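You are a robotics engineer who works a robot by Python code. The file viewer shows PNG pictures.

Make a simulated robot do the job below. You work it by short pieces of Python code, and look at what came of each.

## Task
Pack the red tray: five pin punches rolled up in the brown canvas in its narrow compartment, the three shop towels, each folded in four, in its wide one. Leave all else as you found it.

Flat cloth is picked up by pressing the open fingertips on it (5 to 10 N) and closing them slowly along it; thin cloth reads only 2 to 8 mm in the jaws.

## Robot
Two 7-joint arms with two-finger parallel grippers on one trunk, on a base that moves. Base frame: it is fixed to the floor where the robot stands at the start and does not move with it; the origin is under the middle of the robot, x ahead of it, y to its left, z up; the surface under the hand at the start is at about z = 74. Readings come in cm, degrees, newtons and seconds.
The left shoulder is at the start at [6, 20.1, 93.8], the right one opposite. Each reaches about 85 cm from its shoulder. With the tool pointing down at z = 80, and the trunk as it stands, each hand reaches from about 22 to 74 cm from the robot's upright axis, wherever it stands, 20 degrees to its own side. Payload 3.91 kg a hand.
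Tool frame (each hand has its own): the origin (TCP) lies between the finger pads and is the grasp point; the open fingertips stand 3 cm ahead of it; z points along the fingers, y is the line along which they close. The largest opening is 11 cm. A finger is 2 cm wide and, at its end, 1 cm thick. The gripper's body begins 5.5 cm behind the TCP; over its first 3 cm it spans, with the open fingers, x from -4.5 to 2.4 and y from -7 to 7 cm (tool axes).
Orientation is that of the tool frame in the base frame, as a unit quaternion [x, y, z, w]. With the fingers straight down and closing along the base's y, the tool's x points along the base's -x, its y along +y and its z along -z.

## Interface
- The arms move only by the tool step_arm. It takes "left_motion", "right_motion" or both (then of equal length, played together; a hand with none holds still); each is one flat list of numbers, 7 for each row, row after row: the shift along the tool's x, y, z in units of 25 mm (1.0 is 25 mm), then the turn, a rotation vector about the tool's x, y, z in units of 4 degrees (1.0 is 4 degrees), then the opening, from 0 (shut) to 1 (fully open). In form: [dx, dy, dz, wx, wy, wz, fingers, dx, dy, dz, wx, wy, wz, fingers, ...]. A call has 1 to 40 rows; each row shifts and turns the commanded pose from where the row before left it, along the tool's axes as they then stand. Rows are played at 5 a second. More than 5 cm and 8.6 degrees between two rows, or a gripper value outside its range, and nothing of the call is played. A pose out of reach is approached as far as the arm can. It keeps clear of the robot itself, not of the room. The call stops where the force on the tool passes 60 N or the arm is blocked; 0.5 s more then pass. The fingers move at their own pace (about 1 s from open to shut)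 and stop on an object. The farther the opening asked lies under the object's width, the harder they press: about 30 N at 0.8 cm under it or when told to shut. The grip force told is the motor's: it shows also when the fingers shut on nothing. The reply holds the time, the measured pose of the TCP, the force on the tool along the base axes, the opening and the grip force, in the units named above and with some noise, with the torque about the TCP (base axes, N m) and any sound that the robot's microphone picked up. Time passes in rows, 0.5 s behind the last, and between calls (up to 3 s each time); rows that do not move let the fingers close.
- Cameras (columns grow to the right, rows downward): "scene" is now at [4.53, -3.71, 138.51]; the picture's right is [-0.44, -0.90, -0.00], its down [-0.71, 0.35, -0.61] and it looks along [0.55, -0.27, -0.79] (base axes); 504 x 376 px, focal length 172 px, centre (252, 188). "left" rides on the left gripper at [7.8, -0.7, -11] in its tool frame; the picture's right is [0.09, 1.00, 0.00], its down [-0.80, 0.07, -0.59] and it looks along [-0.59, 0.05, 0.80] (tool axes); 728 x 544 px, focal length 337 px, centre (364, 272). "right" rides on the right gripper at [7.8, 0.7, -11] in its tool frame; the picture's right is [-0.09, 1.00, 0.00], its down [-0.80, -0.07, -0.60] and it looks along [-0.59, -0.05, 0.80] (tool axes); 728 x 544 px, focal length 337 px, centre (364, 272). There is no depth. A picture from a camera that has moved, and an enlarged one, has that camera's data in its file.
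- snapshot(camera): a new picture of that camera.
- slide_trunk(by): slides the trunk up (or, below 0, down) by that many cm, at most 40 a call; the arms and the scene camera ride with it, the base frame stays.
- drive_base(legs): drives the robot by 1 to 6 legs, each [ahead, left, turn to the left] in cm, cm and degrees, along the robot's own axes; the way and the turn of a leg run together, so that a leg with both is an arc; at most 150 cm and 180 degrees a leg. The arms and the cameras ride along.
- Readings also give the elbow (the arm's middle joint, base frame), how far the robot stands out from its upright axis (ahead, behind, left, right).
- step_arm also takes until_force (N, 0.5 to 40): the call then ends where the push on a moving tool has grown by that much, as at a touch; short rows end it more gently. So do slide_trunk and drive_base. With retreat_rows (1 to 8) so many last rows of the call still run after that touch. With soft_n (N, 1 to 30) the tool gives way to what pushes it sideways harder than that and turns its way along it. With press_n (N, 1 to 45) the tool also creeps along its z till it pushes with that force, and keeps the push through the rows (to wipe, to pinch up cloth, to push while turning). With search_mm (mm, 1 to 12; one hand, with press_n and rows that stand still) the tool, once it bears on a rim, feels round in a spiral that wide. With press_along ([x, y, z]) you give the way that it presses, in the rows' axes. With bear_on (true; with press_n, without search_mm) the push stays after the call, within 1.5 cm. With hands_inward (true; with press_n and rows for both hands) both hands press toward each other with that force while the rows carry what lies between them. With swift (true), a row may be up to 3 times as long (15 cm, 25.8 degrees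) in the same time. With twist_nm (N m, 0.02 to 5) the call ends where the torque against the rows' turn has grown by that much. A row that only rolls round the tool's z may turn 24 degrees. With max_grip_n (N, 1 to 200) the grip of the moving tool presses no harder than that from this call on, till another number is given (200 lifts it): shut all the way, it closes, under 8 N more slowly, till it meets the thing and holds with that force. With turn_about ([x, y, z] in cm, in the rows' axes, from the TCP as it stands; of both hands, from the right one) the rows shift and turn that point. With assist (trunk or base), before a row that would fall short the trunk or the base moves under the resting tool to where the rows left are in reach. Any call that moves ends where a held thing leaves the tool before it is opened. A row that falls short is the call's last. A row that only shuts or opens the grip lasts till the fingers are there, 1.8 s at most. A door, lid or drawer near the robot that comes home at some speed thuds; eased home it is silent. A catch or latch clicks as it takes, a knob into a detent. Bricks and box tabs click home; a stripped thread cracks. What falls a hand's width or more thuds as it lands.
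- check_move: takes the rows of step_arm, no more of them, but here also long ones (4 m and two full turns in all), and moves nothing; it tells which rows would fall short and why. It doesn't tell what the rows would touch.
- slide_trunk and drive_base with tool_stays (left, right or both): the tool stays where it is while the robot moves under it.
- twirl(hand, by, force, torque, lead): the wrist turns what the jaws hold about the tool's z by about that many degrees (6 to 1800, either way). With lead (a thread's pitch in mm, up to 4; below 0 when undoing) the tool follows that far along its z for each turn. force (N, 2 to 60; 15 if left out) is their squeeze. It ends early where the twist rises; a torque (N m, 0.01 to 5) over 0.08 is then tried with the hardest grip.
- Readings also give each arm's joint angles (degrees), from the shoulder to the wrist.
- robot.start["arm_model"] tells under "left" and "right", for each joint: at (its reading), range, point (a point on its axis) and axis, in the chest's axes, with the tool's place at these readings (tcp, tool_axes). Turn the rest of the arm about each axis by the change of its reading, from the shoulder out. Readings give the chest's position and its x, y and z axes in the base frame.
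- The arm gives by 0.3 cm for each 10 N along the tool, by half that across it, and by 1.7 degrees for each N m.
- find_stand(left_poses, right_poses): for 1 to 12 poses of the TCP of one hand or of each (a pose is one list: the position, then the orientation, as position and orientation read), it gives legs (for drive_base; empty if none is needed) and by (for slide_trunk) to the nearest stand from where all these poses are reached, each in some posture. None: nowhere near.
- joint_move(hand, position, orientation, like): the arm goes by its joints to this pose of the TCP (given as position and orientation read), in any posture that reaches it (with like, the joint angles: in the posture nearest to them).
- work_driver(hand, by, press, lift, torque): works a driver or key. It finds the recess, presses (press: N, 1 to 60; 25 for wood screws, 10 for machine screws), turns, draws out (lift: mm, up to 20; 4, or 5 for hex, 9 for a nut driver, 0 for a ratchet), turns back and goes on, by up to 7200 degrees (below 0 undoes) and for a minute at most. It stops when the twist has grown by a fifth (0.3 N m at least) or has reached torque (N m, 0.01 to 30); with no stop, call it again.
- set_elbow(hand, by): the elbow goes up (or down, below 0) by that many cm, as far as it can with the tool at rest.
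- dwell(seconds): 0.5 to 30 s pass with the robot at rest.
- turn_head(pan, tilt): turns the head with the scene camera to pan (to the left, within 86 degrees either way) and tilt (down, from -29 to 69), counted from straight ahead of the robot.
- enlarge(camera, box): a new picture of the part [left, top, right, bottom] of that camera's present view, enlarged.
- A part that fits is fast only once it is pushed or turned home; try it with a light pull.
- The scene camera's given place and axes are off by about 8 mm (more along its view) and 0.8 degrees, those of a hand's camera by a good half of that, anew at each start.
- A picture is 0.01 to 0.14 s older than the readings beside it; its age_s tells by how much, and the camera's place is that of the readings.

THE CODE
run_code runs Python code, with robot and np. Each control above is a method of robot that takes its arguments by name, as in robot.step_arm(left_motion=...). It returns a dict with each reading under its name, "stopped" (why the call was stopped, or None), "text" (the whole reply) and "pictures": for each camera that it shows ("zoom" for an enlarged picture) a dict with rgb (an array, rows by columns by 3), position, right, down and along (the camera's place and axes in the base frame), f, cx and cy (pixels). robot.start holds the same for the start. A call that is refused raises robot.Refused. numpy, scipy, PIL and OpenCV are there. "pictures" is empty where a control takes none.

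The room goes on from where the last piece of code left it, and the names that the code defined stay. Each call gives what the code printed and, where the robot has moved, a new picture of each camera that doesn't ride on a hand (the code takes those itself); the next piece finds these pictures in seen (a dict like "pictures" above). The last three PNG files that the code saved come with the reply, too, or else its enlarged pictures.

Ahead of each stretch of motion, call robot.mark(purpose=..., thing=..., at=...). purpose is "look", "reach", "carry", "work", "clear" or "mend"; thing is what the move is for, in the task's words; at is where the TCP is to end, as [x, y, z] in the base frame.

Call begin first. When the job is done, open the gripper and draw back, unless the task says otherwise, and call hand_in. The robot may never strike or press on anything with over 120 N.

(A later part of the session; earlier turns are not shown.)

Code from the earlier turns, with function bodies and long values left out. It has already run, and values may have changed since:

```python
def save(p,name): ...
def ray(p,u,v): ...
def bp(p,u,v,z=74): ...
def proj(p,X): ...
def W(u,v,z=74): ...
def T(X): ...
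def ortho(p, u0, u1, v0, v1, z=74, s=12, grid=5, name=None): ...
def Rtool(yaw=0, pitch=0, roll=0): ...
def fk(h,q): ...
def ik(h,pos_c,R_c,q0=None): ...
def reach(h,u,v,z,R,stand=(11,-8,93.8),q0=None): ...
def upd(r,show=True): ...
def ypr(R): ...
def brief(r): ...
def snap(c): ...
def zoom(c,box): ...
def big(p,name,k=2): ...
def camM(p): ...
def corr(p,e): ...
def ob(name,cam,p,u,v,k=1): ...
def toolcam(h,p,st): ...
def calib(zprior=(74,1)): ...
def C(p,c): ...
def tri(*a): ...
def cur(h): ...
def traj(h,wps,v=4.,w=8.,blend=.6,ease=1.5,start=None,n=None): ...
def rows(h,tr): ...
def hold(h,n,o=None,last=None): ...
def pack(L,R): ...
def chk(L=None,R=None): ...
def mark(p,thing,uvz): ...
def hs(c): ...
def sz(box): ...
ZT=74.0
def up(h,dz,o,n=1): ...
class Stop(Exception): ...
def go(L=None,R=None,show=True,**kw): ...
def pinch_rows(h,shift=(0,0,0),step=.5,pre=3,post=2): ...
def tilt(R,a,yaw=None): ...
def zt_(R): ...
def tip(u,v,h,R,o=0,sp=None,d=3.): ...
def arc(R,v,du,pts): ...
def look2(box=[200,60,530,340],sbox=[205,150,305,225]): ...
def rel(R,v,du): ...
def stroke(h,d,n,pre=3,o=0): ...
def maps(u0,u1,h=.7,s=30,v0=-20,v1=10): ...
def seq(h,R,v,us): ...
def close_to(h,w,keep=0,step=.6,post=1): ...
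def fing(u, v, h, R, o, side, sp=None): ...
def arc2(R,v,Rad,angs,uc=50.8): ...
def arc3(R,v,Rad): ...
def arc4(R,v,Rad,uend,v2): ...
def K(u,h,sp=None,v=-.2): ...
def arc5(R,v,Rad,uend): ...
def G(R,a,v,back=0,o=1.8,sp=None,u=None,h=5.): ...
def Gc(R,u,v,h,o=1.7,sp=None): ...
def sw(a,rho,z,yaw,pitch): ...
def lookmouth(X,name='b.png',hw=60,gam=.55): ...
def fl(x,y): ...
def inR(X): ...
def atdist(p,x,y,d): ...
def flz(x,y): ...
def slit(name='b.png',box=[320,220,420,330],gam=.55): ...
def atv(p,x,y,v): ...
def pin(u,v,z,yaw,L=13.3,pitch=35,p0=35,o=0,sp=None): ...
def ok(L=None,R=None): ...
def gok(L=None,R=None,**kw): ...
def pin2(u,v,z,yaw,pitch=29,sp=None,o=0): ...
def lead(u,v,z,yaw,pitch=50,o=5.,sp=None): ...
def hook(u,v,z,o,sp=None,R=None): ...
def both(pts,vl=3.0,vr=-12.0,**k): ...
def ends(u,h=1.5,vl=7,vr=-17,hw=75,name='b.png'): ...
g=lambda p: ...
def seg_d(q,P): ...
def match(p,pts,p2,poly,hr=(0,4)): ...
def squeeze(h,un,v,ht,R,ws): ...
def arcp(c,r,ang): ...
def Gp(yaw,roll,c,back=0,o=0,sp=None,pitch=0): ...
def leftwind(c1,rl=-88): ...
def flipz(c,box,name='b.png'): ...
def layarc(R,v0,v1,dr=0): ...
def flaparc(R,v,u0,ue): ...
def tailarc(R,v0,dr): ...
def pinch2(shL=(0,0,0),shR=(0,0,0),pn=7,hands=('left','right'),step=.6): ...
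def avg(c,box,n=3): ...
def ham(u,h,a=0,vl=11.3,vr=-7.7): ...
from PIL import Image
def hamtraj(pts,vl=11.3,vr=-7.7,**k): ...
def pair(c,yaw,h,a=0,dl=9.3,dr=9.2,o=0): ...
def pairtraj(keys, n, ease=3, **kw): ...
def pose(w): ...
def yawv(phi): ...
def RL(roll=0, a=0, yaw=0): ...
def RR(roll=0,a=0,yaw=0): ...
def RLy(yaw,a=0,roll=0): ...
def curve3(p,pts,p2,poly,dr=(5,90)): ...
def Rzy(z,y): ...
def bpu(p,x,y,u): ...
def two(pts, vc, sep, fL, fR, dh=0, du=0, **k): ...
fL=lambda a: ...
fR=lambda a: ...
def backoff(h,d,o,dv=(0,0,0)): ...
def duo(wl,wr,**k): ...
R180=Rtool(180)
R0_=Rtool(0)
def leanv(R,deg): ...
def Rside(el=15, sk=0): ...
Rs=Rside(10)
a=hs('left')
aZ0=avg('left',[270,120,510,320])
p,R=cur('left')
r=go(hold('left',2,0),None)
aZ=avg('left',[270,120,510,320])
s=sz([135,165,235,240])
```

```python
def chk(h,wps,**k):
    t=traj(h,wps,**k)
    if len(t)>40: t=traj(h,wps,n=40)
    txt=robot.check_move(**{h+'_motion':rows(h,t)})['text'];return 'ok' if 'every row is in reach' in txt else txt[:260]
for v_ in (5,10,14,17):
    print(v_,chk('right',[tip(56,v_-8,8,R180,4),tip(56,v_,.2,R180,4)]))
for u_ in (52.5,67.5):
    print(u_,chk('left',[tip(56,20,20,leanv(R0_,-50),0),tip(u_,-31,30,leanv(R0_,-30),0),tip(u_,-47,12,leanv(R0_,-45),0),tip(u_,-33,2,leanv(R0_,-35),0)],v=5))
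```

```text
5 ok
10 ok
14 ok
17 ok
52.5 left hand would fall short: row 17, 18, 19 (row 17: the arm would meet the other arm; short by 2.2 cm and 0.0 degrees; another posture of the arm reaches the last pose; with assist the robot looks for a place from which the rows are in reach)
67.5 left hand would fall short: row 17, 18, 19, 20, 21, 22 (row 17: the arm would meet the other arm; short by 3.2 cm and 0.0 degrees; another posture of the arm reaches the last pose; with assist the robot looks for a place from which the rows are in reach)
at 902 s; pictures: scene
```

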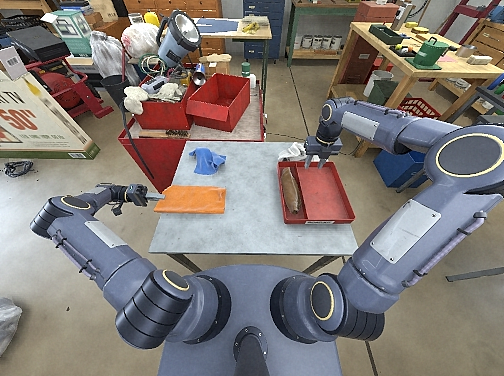

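```python
mark('work','orange shop towel',(56,4,78))
Lt=traj('left',[tip(56.3,27.3,5,leanv(R0_,-52),0),tip(56.2,19,11,leanv(R0_,-5),0),tip(56.1,11.5,8.3,leanv(R0_,25),0),tip(56,7.2,3.8,leanv(R0_,42),0)],v=2,w=7.5,blend=1.2,ease=2)
r=gok(Lt,None)
a=hs('left');Image.fromarray(g(a)).save('b.png');s=sz([160,165,250,232]);big(s,'z.png',2)
ortho(a,44,68,-2,24,z=ZT+.5,s=30,grid=2,name='a.png');
```

```text
t=906.9 stop=None
 left: uvz=[56.07  5.03 79.7 ] z=[-0.    0.68 -0.74] y=[-0.    0.74  0.68] F=[1.2 0.6 0.2] w=0.28 g=30.5 q=[-33, 54, -8, 94, -48, 76, 58]
 right: uvz=[ 62.09 -32.06  91.71] z=[ 0.    0.01 -1.  ] y=[ 0.01 -1.   -0.01] F=[ 0.1  0.9 -1.6] w=4.04 g=0.2 q=[8, 29, 16, 83, -28, 74, -165] 
  ["left joints allow a turn about the tool's z of: [240.0, -180.0]"] chest z 93.83
at 907 s; pictures: scene, b.png, z.png, a.png
```

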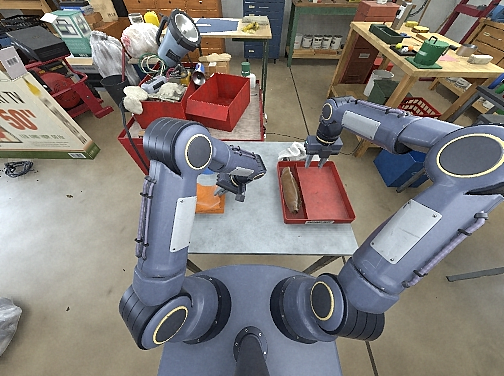

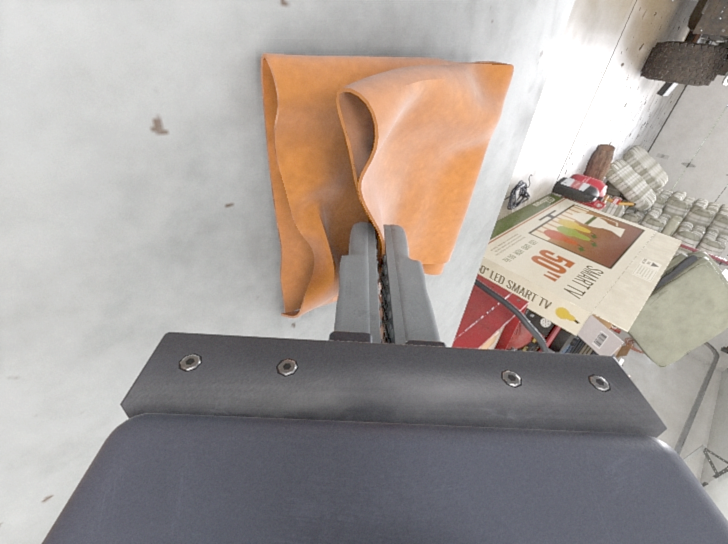

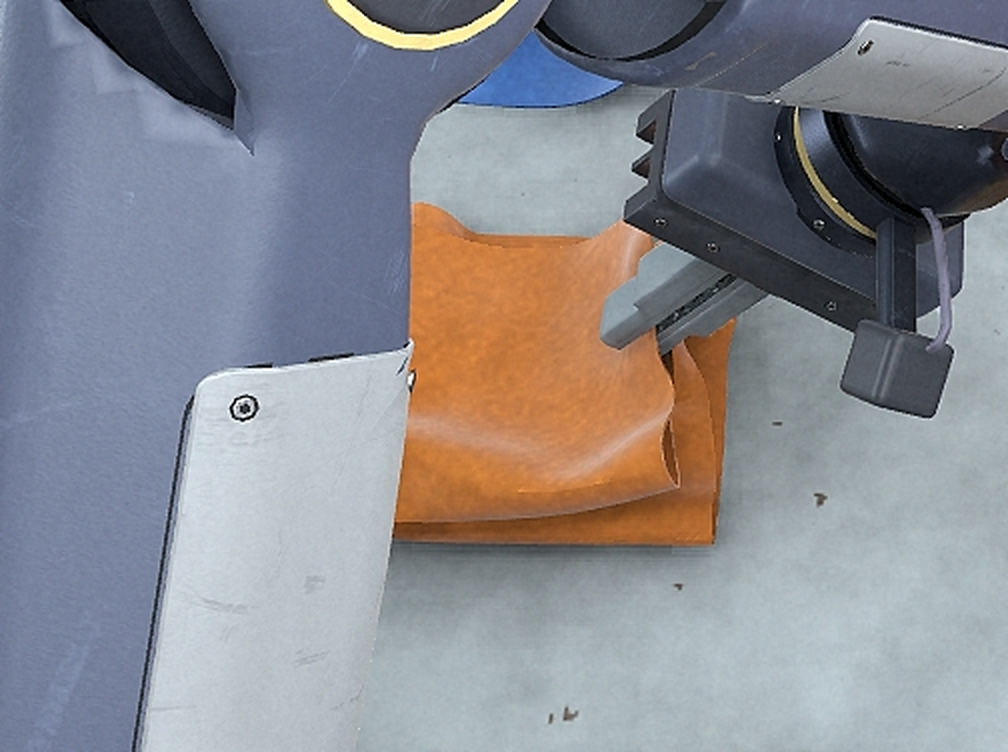

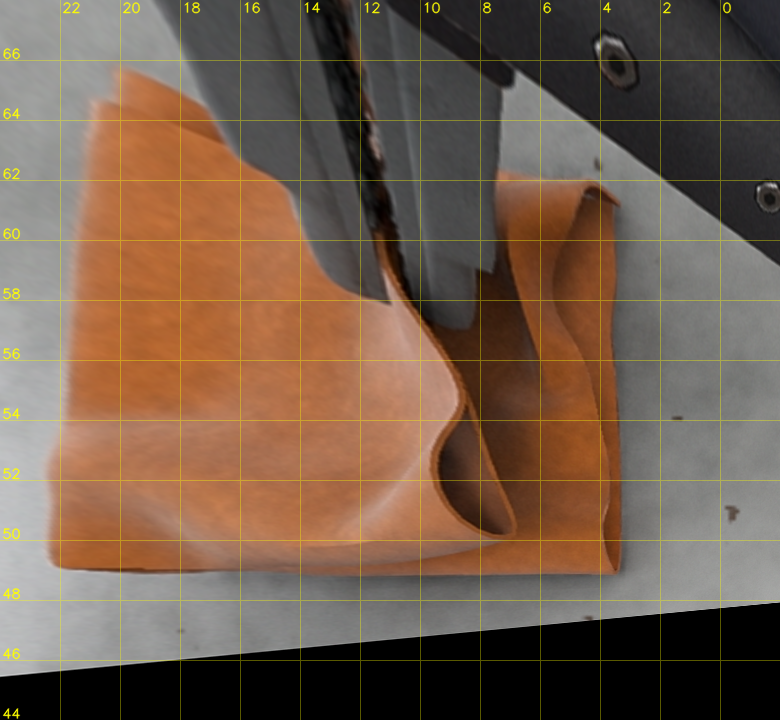

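```python
r=gok(traj('left',[tip(55.8,5.8,2.3,leanv(R0_,45),0)],v=.8),None,show=False)
mark('clear','orange shop towel',(56,2,84))
r=go([backoff('left',0,1.7)],None,show=False)
r=gok(traj('left',[backoff('left',3,1.9),tip(57,3,8,leanv(R0_,22),2.5)],v=2),None)
a=hs('left');Image.fromarray(g(a)).save('b.png');s=sz([170,170,240,222]);big(s,'z.png',2)
ortho(a,44,68,-2,24,z=ZT+1,s=30,grid=2,name='a.png');
```

```text
t=910.7 stop=None
 left: uvz=[56.97  1.91 84.77] z=[ 0.    0.37 -0.93] y=[-0.    0.93  0.37] F=[0.9 0.4 0.7] w=2.48 g=0.1 q=[-28, 42, -1, 93, -38, 72, 48]
 right: uvz=[ 62.1  -32.05  91.71] z=[ 0.    0.01 -1.  ] y=[ 0.01 -1.   -0.01] F=[ 0.3  0.9 -1.5] w=4.04 g=0.0 q=[8, 29, 16, 83, -28, 74, -165] 
  ["left joints allow a turn about the tool's z of: [240.0, -200.0]"] chest z 93.83
at 911 s; pictures: scene, b.png, z.png, a.png
```

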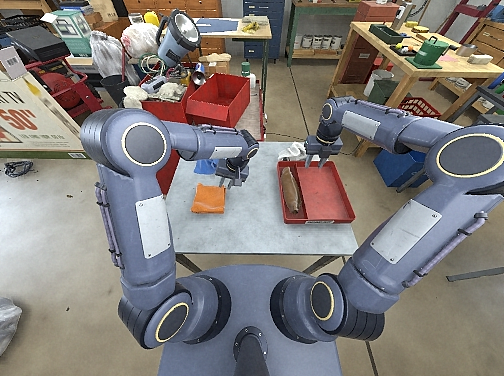

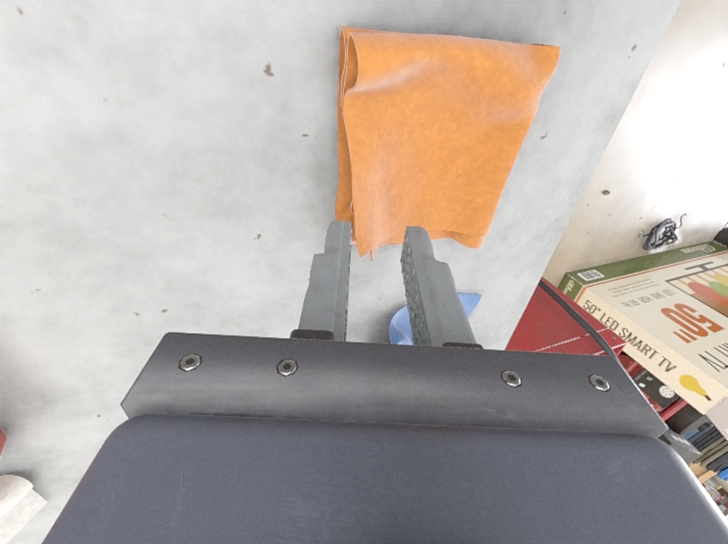

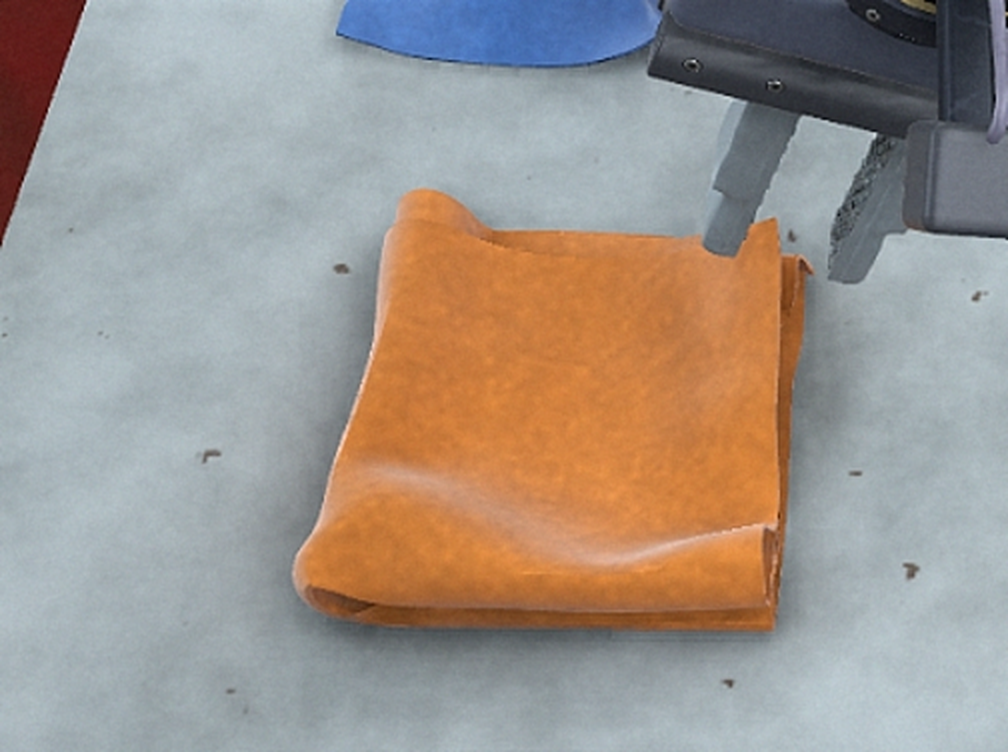

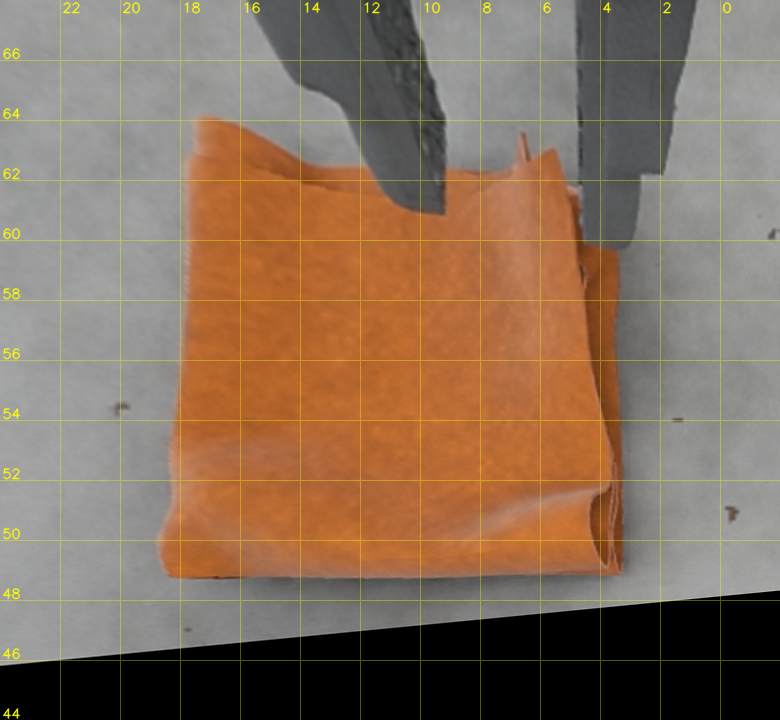

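```python
mark('reach','orange shop towel',(55.7,16.4,77.3))
Lt,Rt=duo([tip(59,10,12,Rtool(-10),2.7),tip(66,36,13,RL(12,0,20),2.7)],[tip(60,-20,15,R180,3.8),tip(55.7,14,8,R180,3.8),tip(55.7,16.4,5,R180,3.8)],v=4.2,w=8)
r=gok(Lt,Rt)
a=hs('left');b=hs('right');Image.fromarray(np.hstack([g(a),g(b)])).save('b.png')
ortho(b,46,68,0,24,z=ZT+1,s=30,grid=1,name='a.png');
```

```text
t=914.7 stop=None
 left: uvz=[65.78 36.54 90.01] z=[ 0.07 -0.2  -0.98] y=[0.94 0.34 0.  ] F=[ 1.   0.4 -0.1] w=2.76 g=0.1 q=[31, 38, 16, 56, -17, 80, -88]
 right: uvz=[55.85 16.33 81.83] z=[ 0. -0. -1.] y=[-0. -1.  0.] F=[ 0.   0.7 -1.3] w=3.76 g=0.0 q=[-41, 75, 19, 48, -32, 77, -118] 
  ["left joints allow a turn about the tool's z of: [90.0, -280.0]", "right joints allow a turn about the tool's z of: [320.0, -60.0]"] chest z 93.83
at 915 s; pictures: scene, b.png, a.png
```

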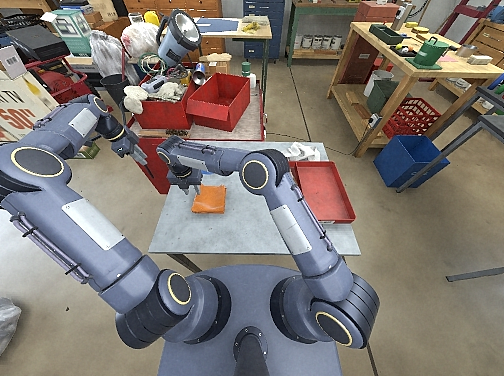

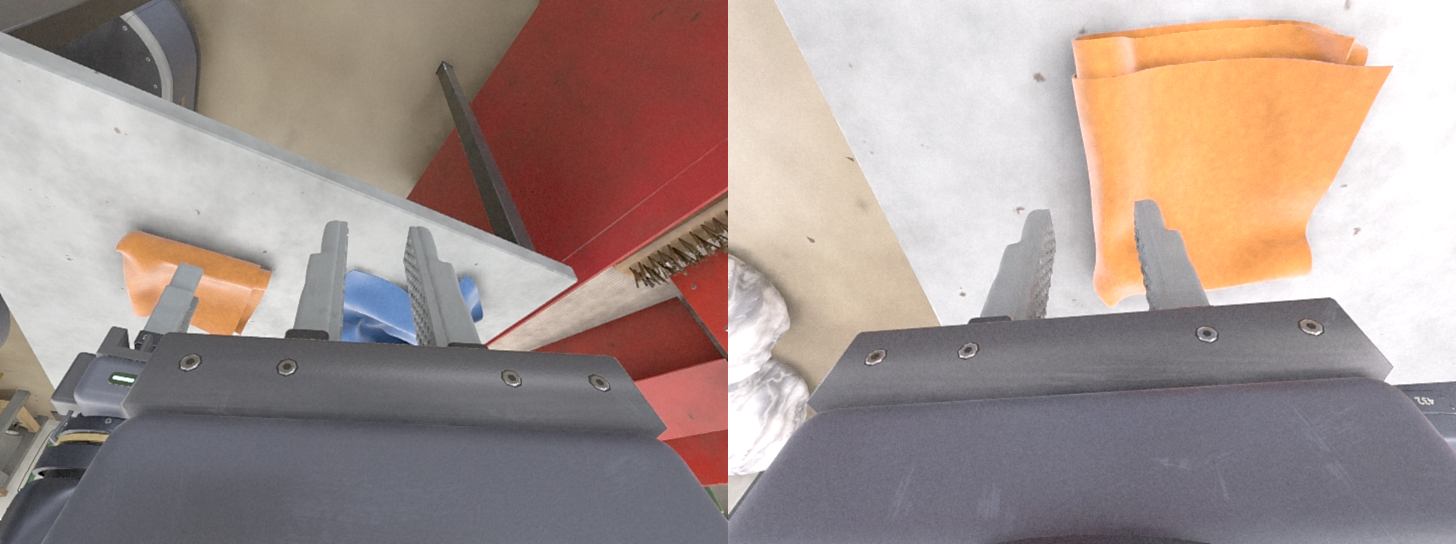

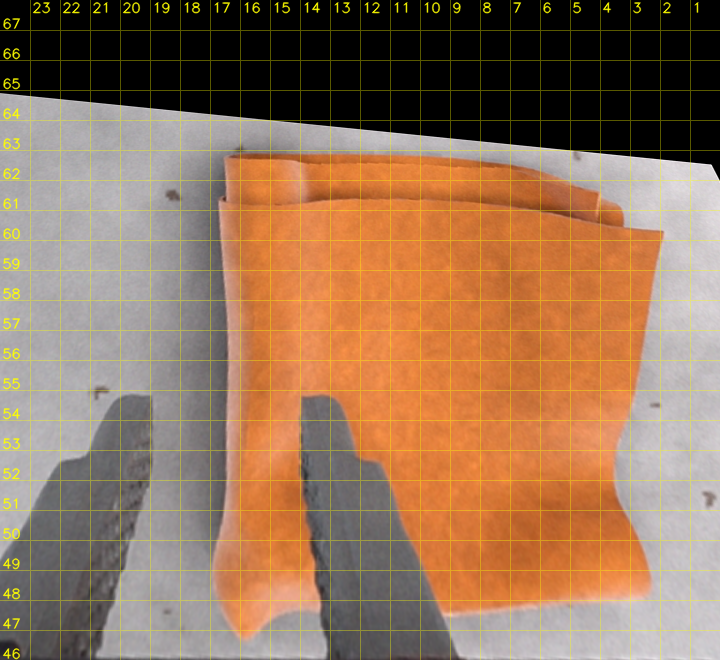

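```python
r=gok(None,traj('right',[tip(55.6,15.4,2.2,R180,3.7),tip(55.6,15.4,0.4,R180,3.7,.7)],v=1.5),until_force=5,show=False);print(r['stopped'],cur('right')[0])
r=pinch2(shR=(0,-.9,0),pn=4,hands=('right',),step=.6)
a=hs('left');b=hs('right');Image.fromarray(np.hstack([g(a),g(b)])).save('b.png');s=sz([170,170,240,222]);big(s,'z.png',2)
```

```text
None [55.61052289 15.34846391 77.4       ]
{'right': (0.4, 30.3, array([55.6 , 14.45, 77.44]))}
at 920 s; pictures: scene, b.png, z.png
```

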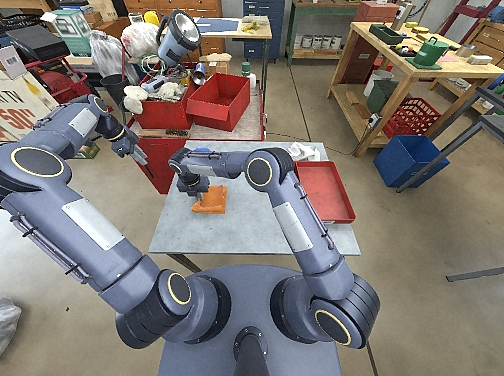

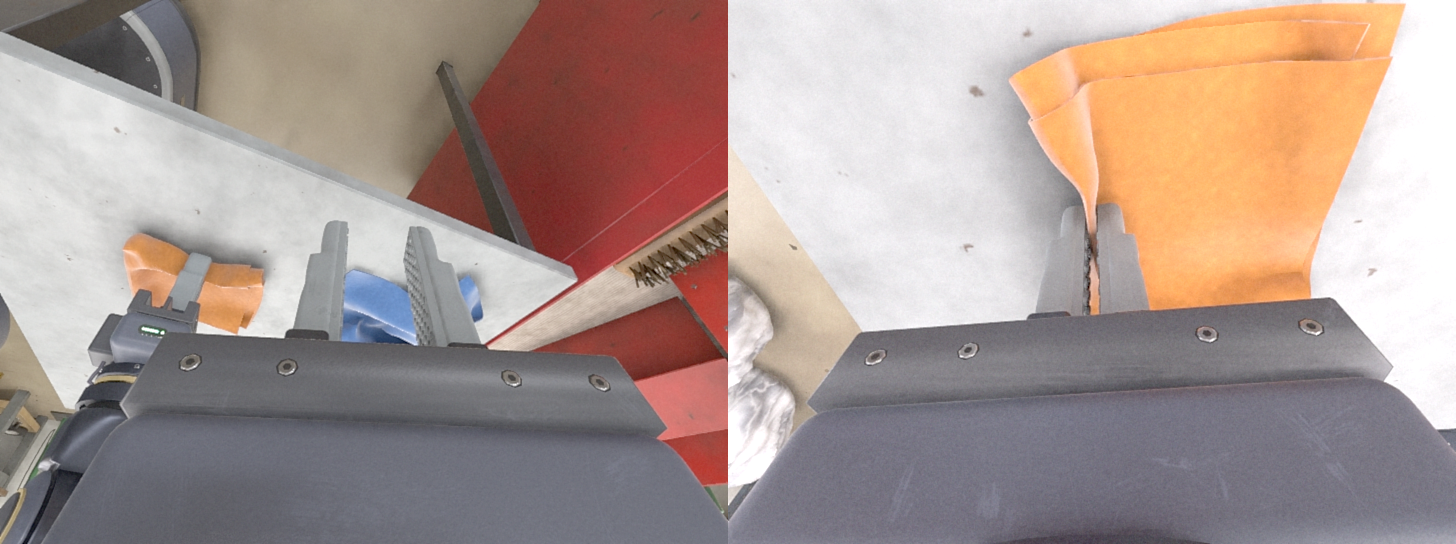

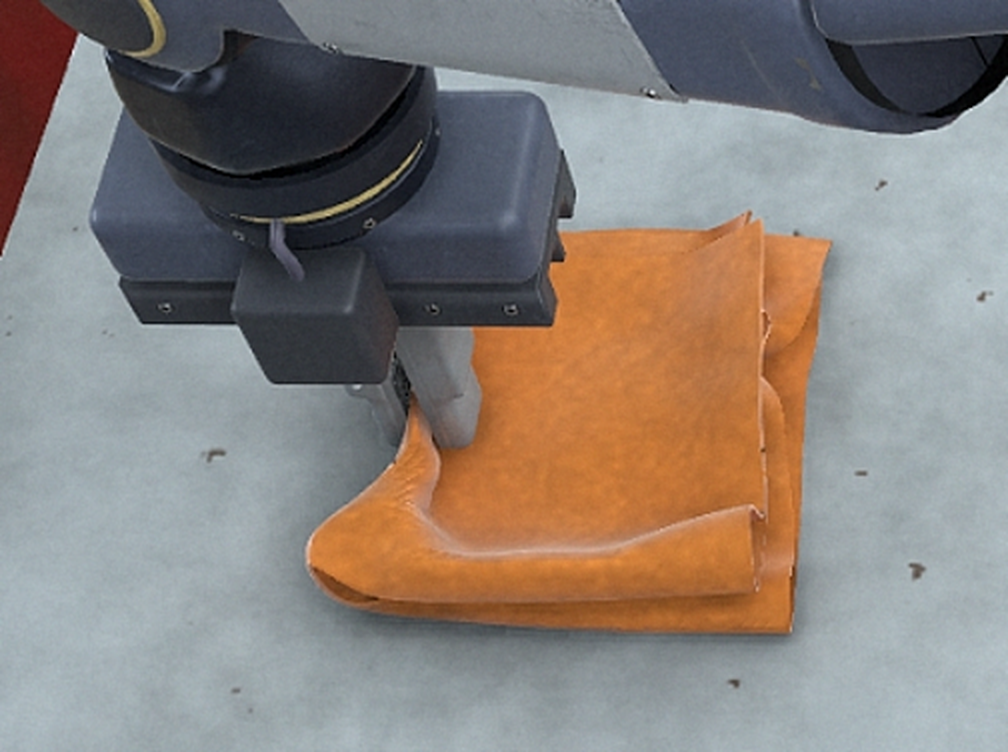

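```python
mark('carry','orange shop towel',(66.9,-45,78.5))
Rt=traj('right',[tip(55.6,13,4.5,R180,0,1.6),tip(56,8,12,R180,0,2.2),tip(59,-2,18,R180,0),tip(65,-18,19,leanv(R180,5),0)],v=3,blend=1,ease=2)
r=gok(None,Rt)
b=hs('right');Image.fromarray(g(b)).save('b.png');s=sz([235,115,335,195]);big(s,'z.png',2)
```

```text
t=924.3 stop=None
 left: uvz=[65.78 36.53 90.01] z=[ 0.07 -0.2  -0.98] y=[0.94 0.34 0.  ] F=[0.9 0.6 0.1] w=2.76 g=0.1 q=[31, 38, 16, 56, -17, 80, -88]
 right: uvz=[ 64.99 -18.29  95.98] z=[ 0.    0.08 -1.  ] y=[ 0.   -1.   -0.08] F=[ 0.3  1.1 -1.9] w=0.4 g=29.9 q=[-5, 38, 22, 69, -28, 82, -151] 
  ["right joints allow a turn about the tool's z of: [360.0, -30.0]"] chest z 93.83
at 925 s; pictures: scene, b.png, z.png
```

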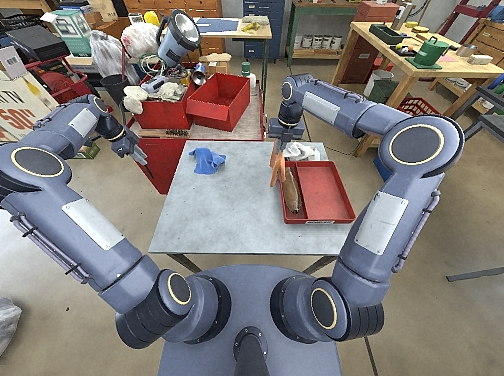

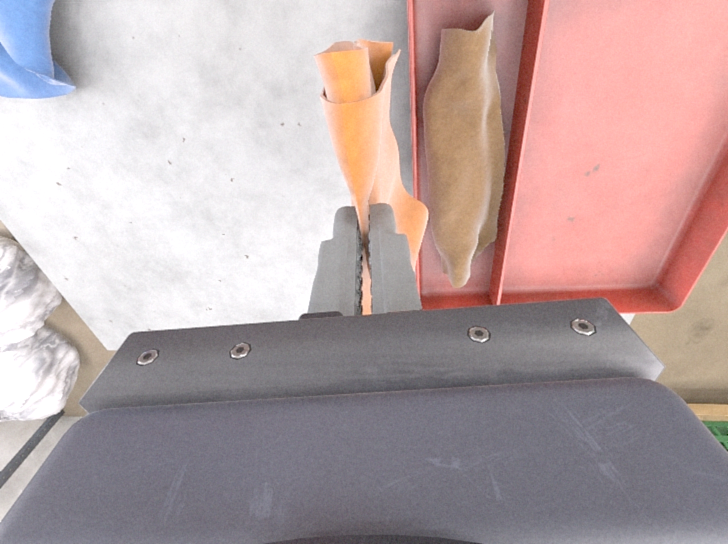

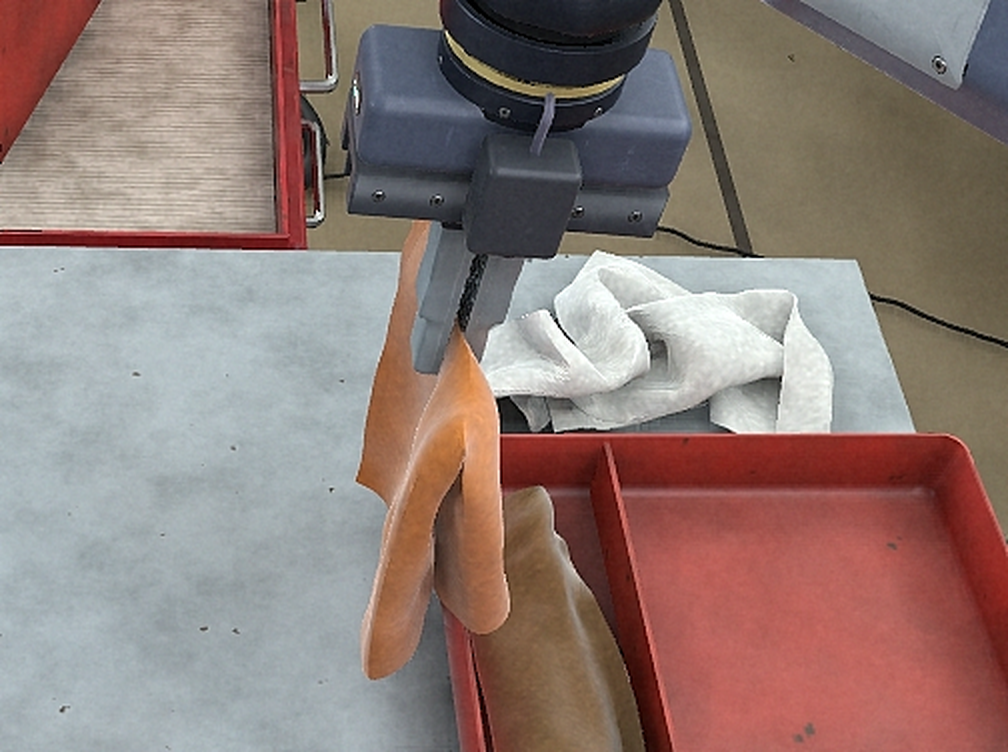

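```python
for u_ in (58,59,60): print(bpu(s,375/2,678/2,u_).round(1),bpu(s,487/2,632/2,u_).round(1))
print(tri((s,357/2,483/2),(b,357,42)),tri((s,500/2,620/2),(b,426,210)))
```

```text
[ 58.  -16.   80.5] [ 58.  -20.4  84. ]
[ 59.  -16.2  79.1] [ 59.  -20.7  82.6]
[ 60.  -16.4  77.7] [ 60.  -21.1  81.3]
(array([ 71.48, -16.59,  78.31]), np.float64(0.43)) (array([ 59.97, -21.59,  82.25]), np.float64(0.11))
at 925 s; pictures: none, as the robot has not moved
```

```python
mark('carry','orange shop towel',(66.8,-35.5,78.5))
Rt=traj('right',[tip(66.5,-34,20,R180,0),tip(66.8,-46.6,18.5,R180,0),tip(66.8,-47.4,15.6,R180,0,1.2),tip(66.8,-45.2,13.3,R180,0,1.2),tip(66.8,-40,9,R180,0,1.5)],v=3,blend=.8,ease=2)
r=gok(None,Rt)
b=hs('right');Image.fromarray(g(b)).save('b.png');s=sz([280,140,360,205]);big(s,'z.png',2)
```

```text
t=929.5 stop=None
 left: uvz=[65.79 36.48 90.06] z=[ 0.07 -0.2  -0.98] y=[0.94 0.34 0.  ] F=[0.6 0.6 0.1] w=2.76 g=0.1 q=[31, 38, 16, 56, -17, 80, -89]
 right: uvz=[ 66.77 -39.95  85.85] z=[-0.01  0.   -1.  ] y=[ 0. -1. -0.] F=[-0.   0.5 -1.5] w=0.4 g=30.1 q=[40, 53, 65, 72, -66, 89, -159] 
  ["right joints allow a turn about the tool's z of: [350.0, -10.0]"] chest z 93.93
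at 930 s; pictures: scene, b.png, z.png
```

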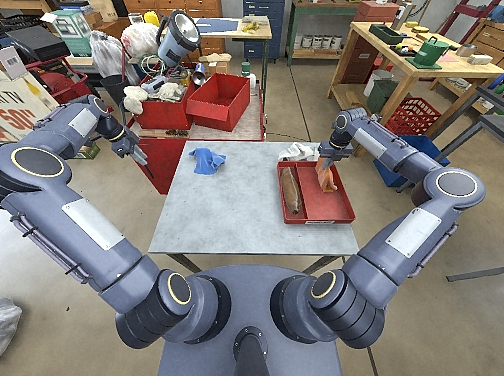

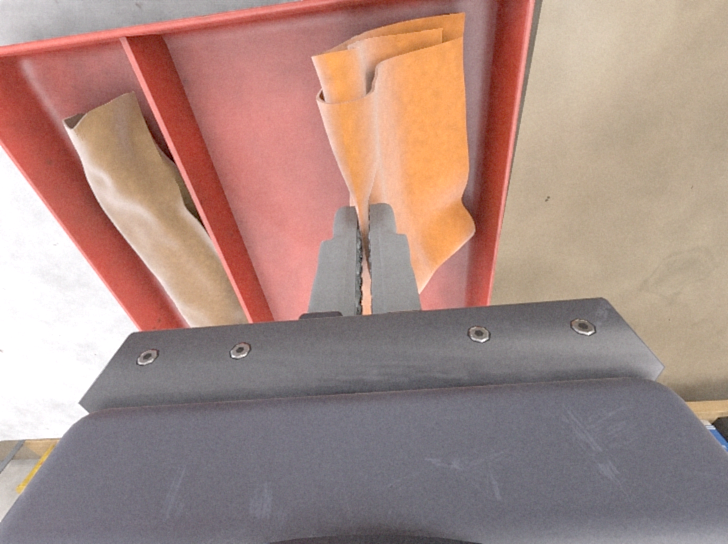

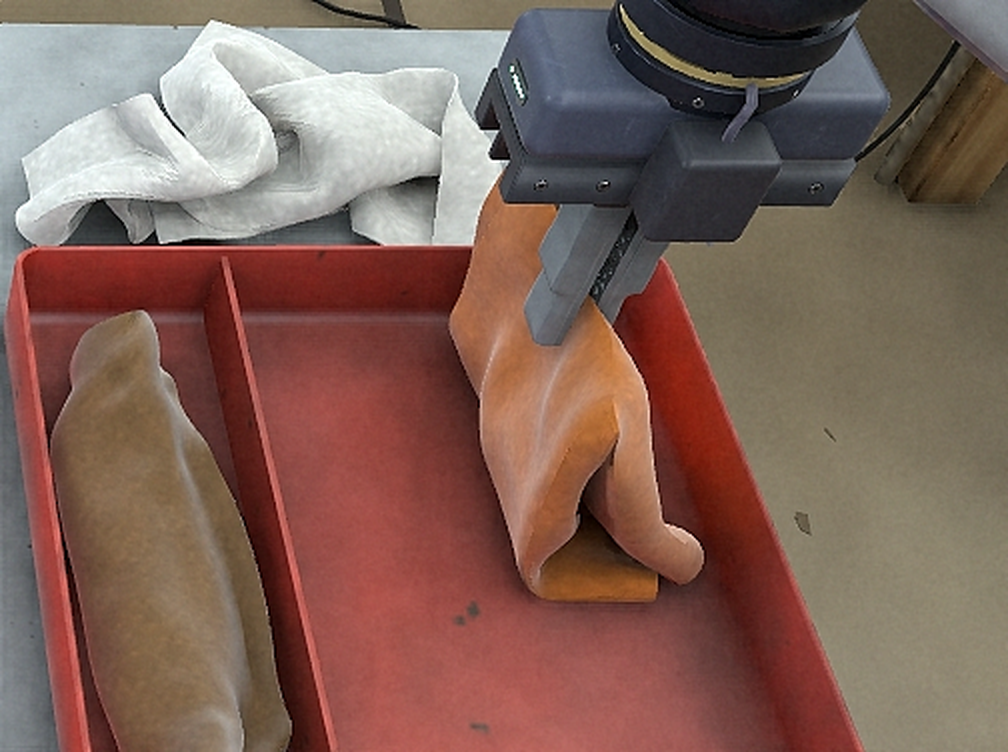

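```python
print(T(bp(s,656/2,600/2,74.6)).round(2),T(bp(s,540/2,598/2,74.8)).round(2),T(bp(b,465,13,74.6)).round(2),tri((s,700/2,560/2),(b,474,232)))
ortho(b,56,76,-50,-28,z=74.6,s=30,grid=1,name='a.png');
```

```text
[ 59.96 -44.85  74.6 ] [ 59.87 -40.2   74.8 ] [ 74.   -46.06  74.6 ] (array([ 61.25, -47.07,  75.57]), np.float64(0.47))
at 930 s; pictures: a.png
```

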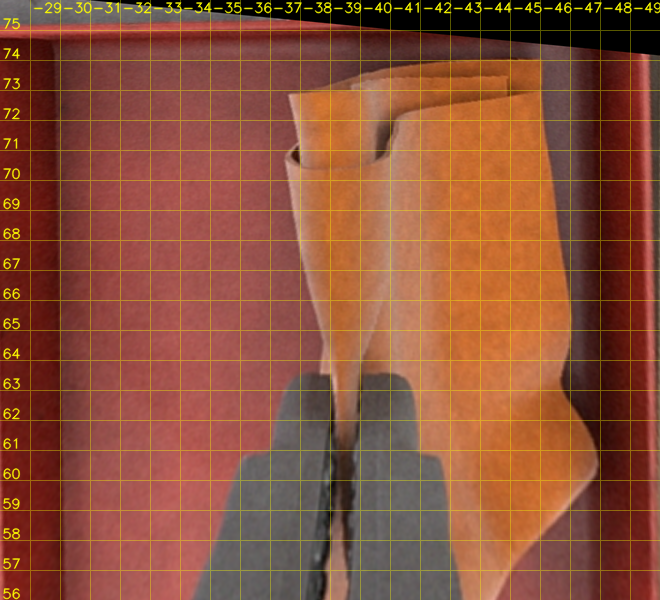

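```python
r=gok(None,traj('right',[tip(66.7,-36.8,5.3,R180,0),tip(66.6,-34.7,1.9,R180,0)],v=1.2),until_force=5,show=False);print(r['stopped'])
b0=hs('right');s0=sz([280,140,360,205])
mark('clear','orange shop towel',(62,-28,90))
r=gok(None,traj('right',[tip(66.6,-34.4,2.1,R180,2.0,.6),tip(66.6,-34.0,3.6,R180,3.6,1),tip(66.4,-33.8,8,R180,3.8,2),tip(63,-27,14,Rtool(150),4)],v=3,w=8))
b=hs('right');Image.fromarray(np.hstack([g(b0),g(b)])).save('b.png');s=sz([280,150,360,215]);big(s,'z.png',2);big(s0,'a.png',1.5)
```

```text
None
t=937.2 stop=None
 left: uvz=[65.79 36.51 90.05] z=[ 0.07 -0.2  -0.98] y=[0.94 0.34 0.  ] F=[0.9 0.7 0.2] w=2.76 g=0.0 q=[31, 38, 16, 56, -17, 80, -88]
 right: uvz=[ 62.96 -27.04  91.02] z=[-0.  0. -1.] y=[-0.5  -0.86 -0.  ] F=[ 0.1  0.8 -1.6] w=3.96 g=0.1 q=[28, 46, 63, 82, -57, 89, -111] 
  ["right joints allow a turn about the tool's z of: [310.0, -60.0]"] chest z 93.85
at 937 s; pictures: scene, b.png, z.png, a.png
```

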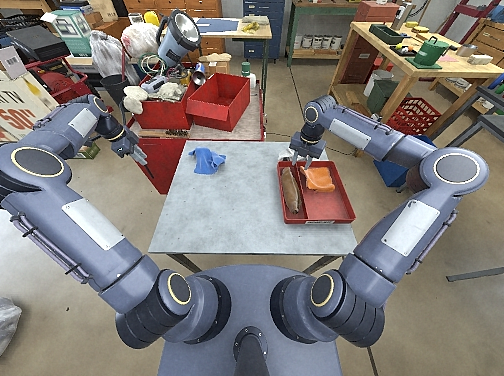

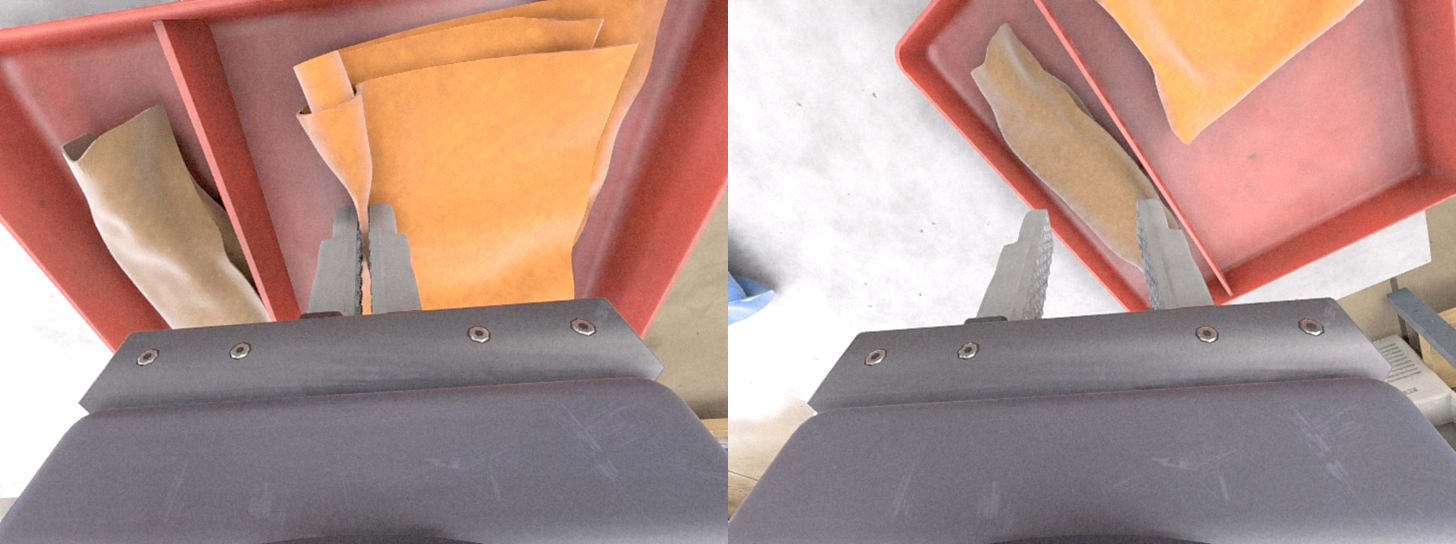

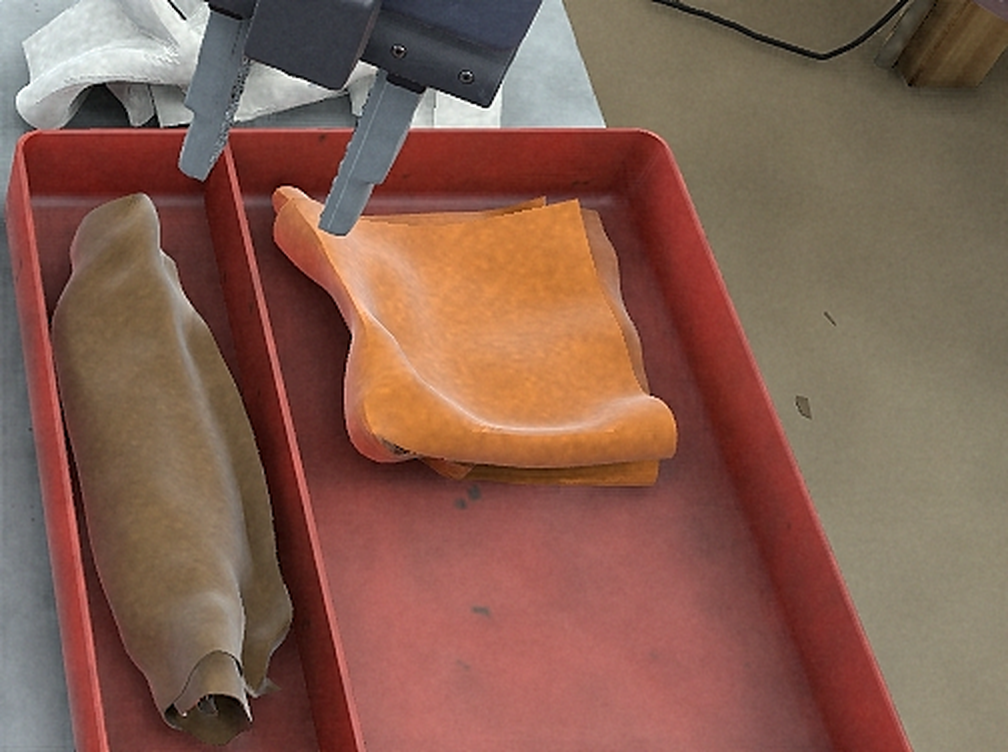

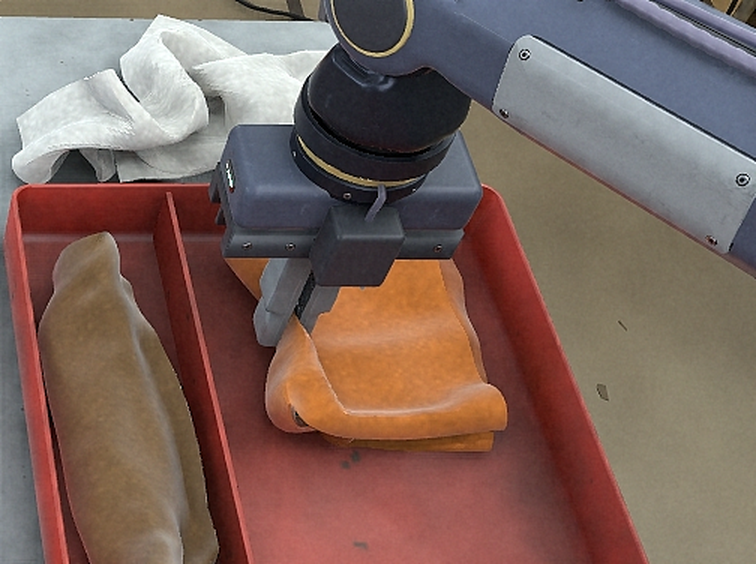

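```python
s2=avg('scene',[296,160,340,197]);bZ=avg('right',[360,0,640,170]);big(s2,'z.png',2);Image.fromarray(g(bZ)).save('b.png')
ortho(s2,56,78,-50,-28,z=75.2,s=30,grid=1,name='a.png');
```

```text
at 937 s; pictures: z.png, b.png, a.png
```

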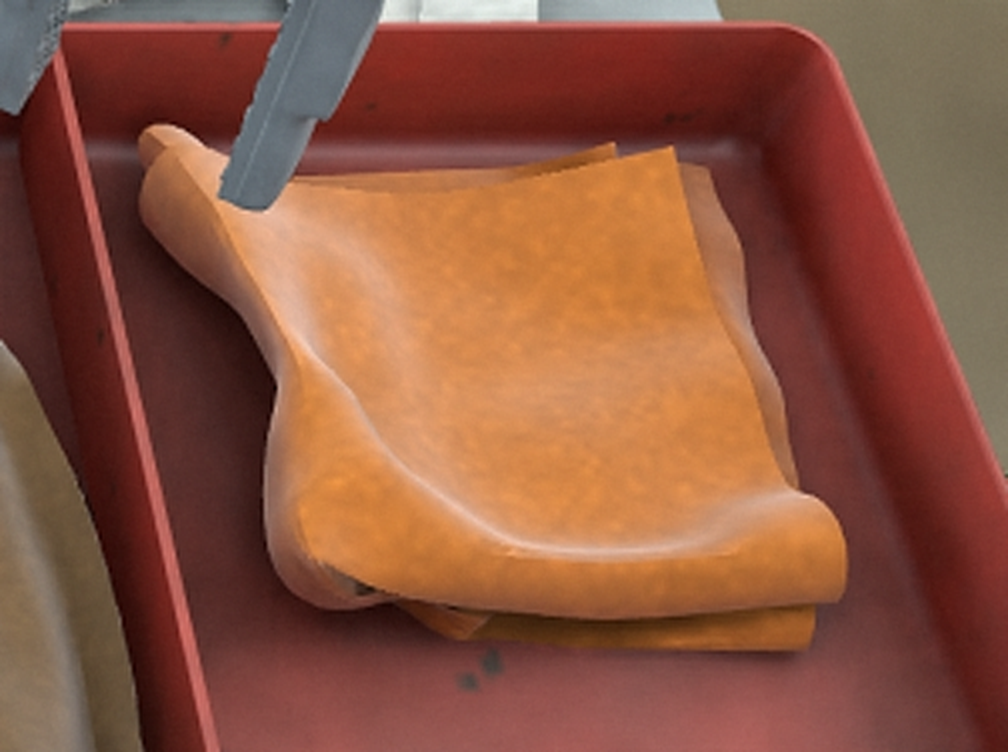

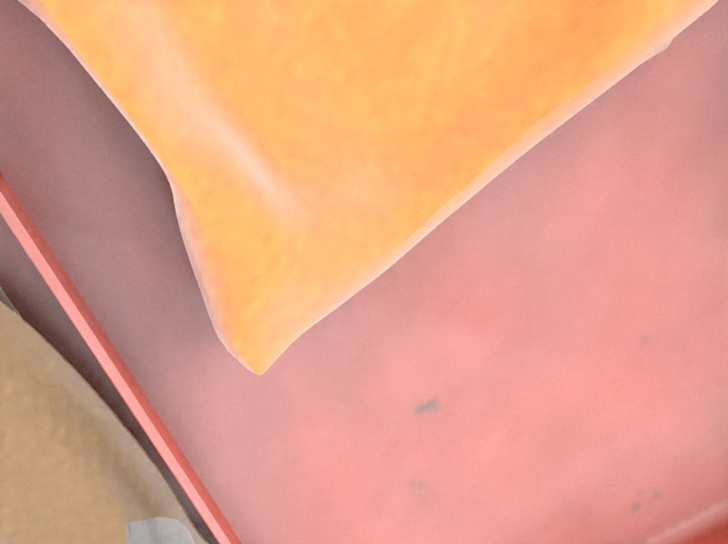

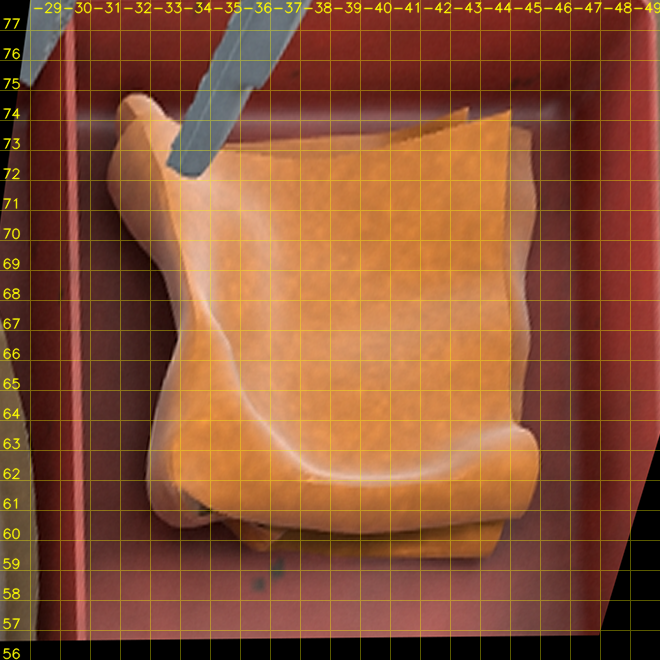

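```python
s2=avg('scene',[182,140,234,180]);big(s2,'z.png',2)
aZ=avg('left',[330,240,510,360]);Image.fromarray(g(aZ)).save('b.png')
ortho(s2,66,94,2,30,z=ZT+.5,s=28,grid=2,name='a.png');
```

```text
at 937 s; pictures: z.png, b.png, a.png
```

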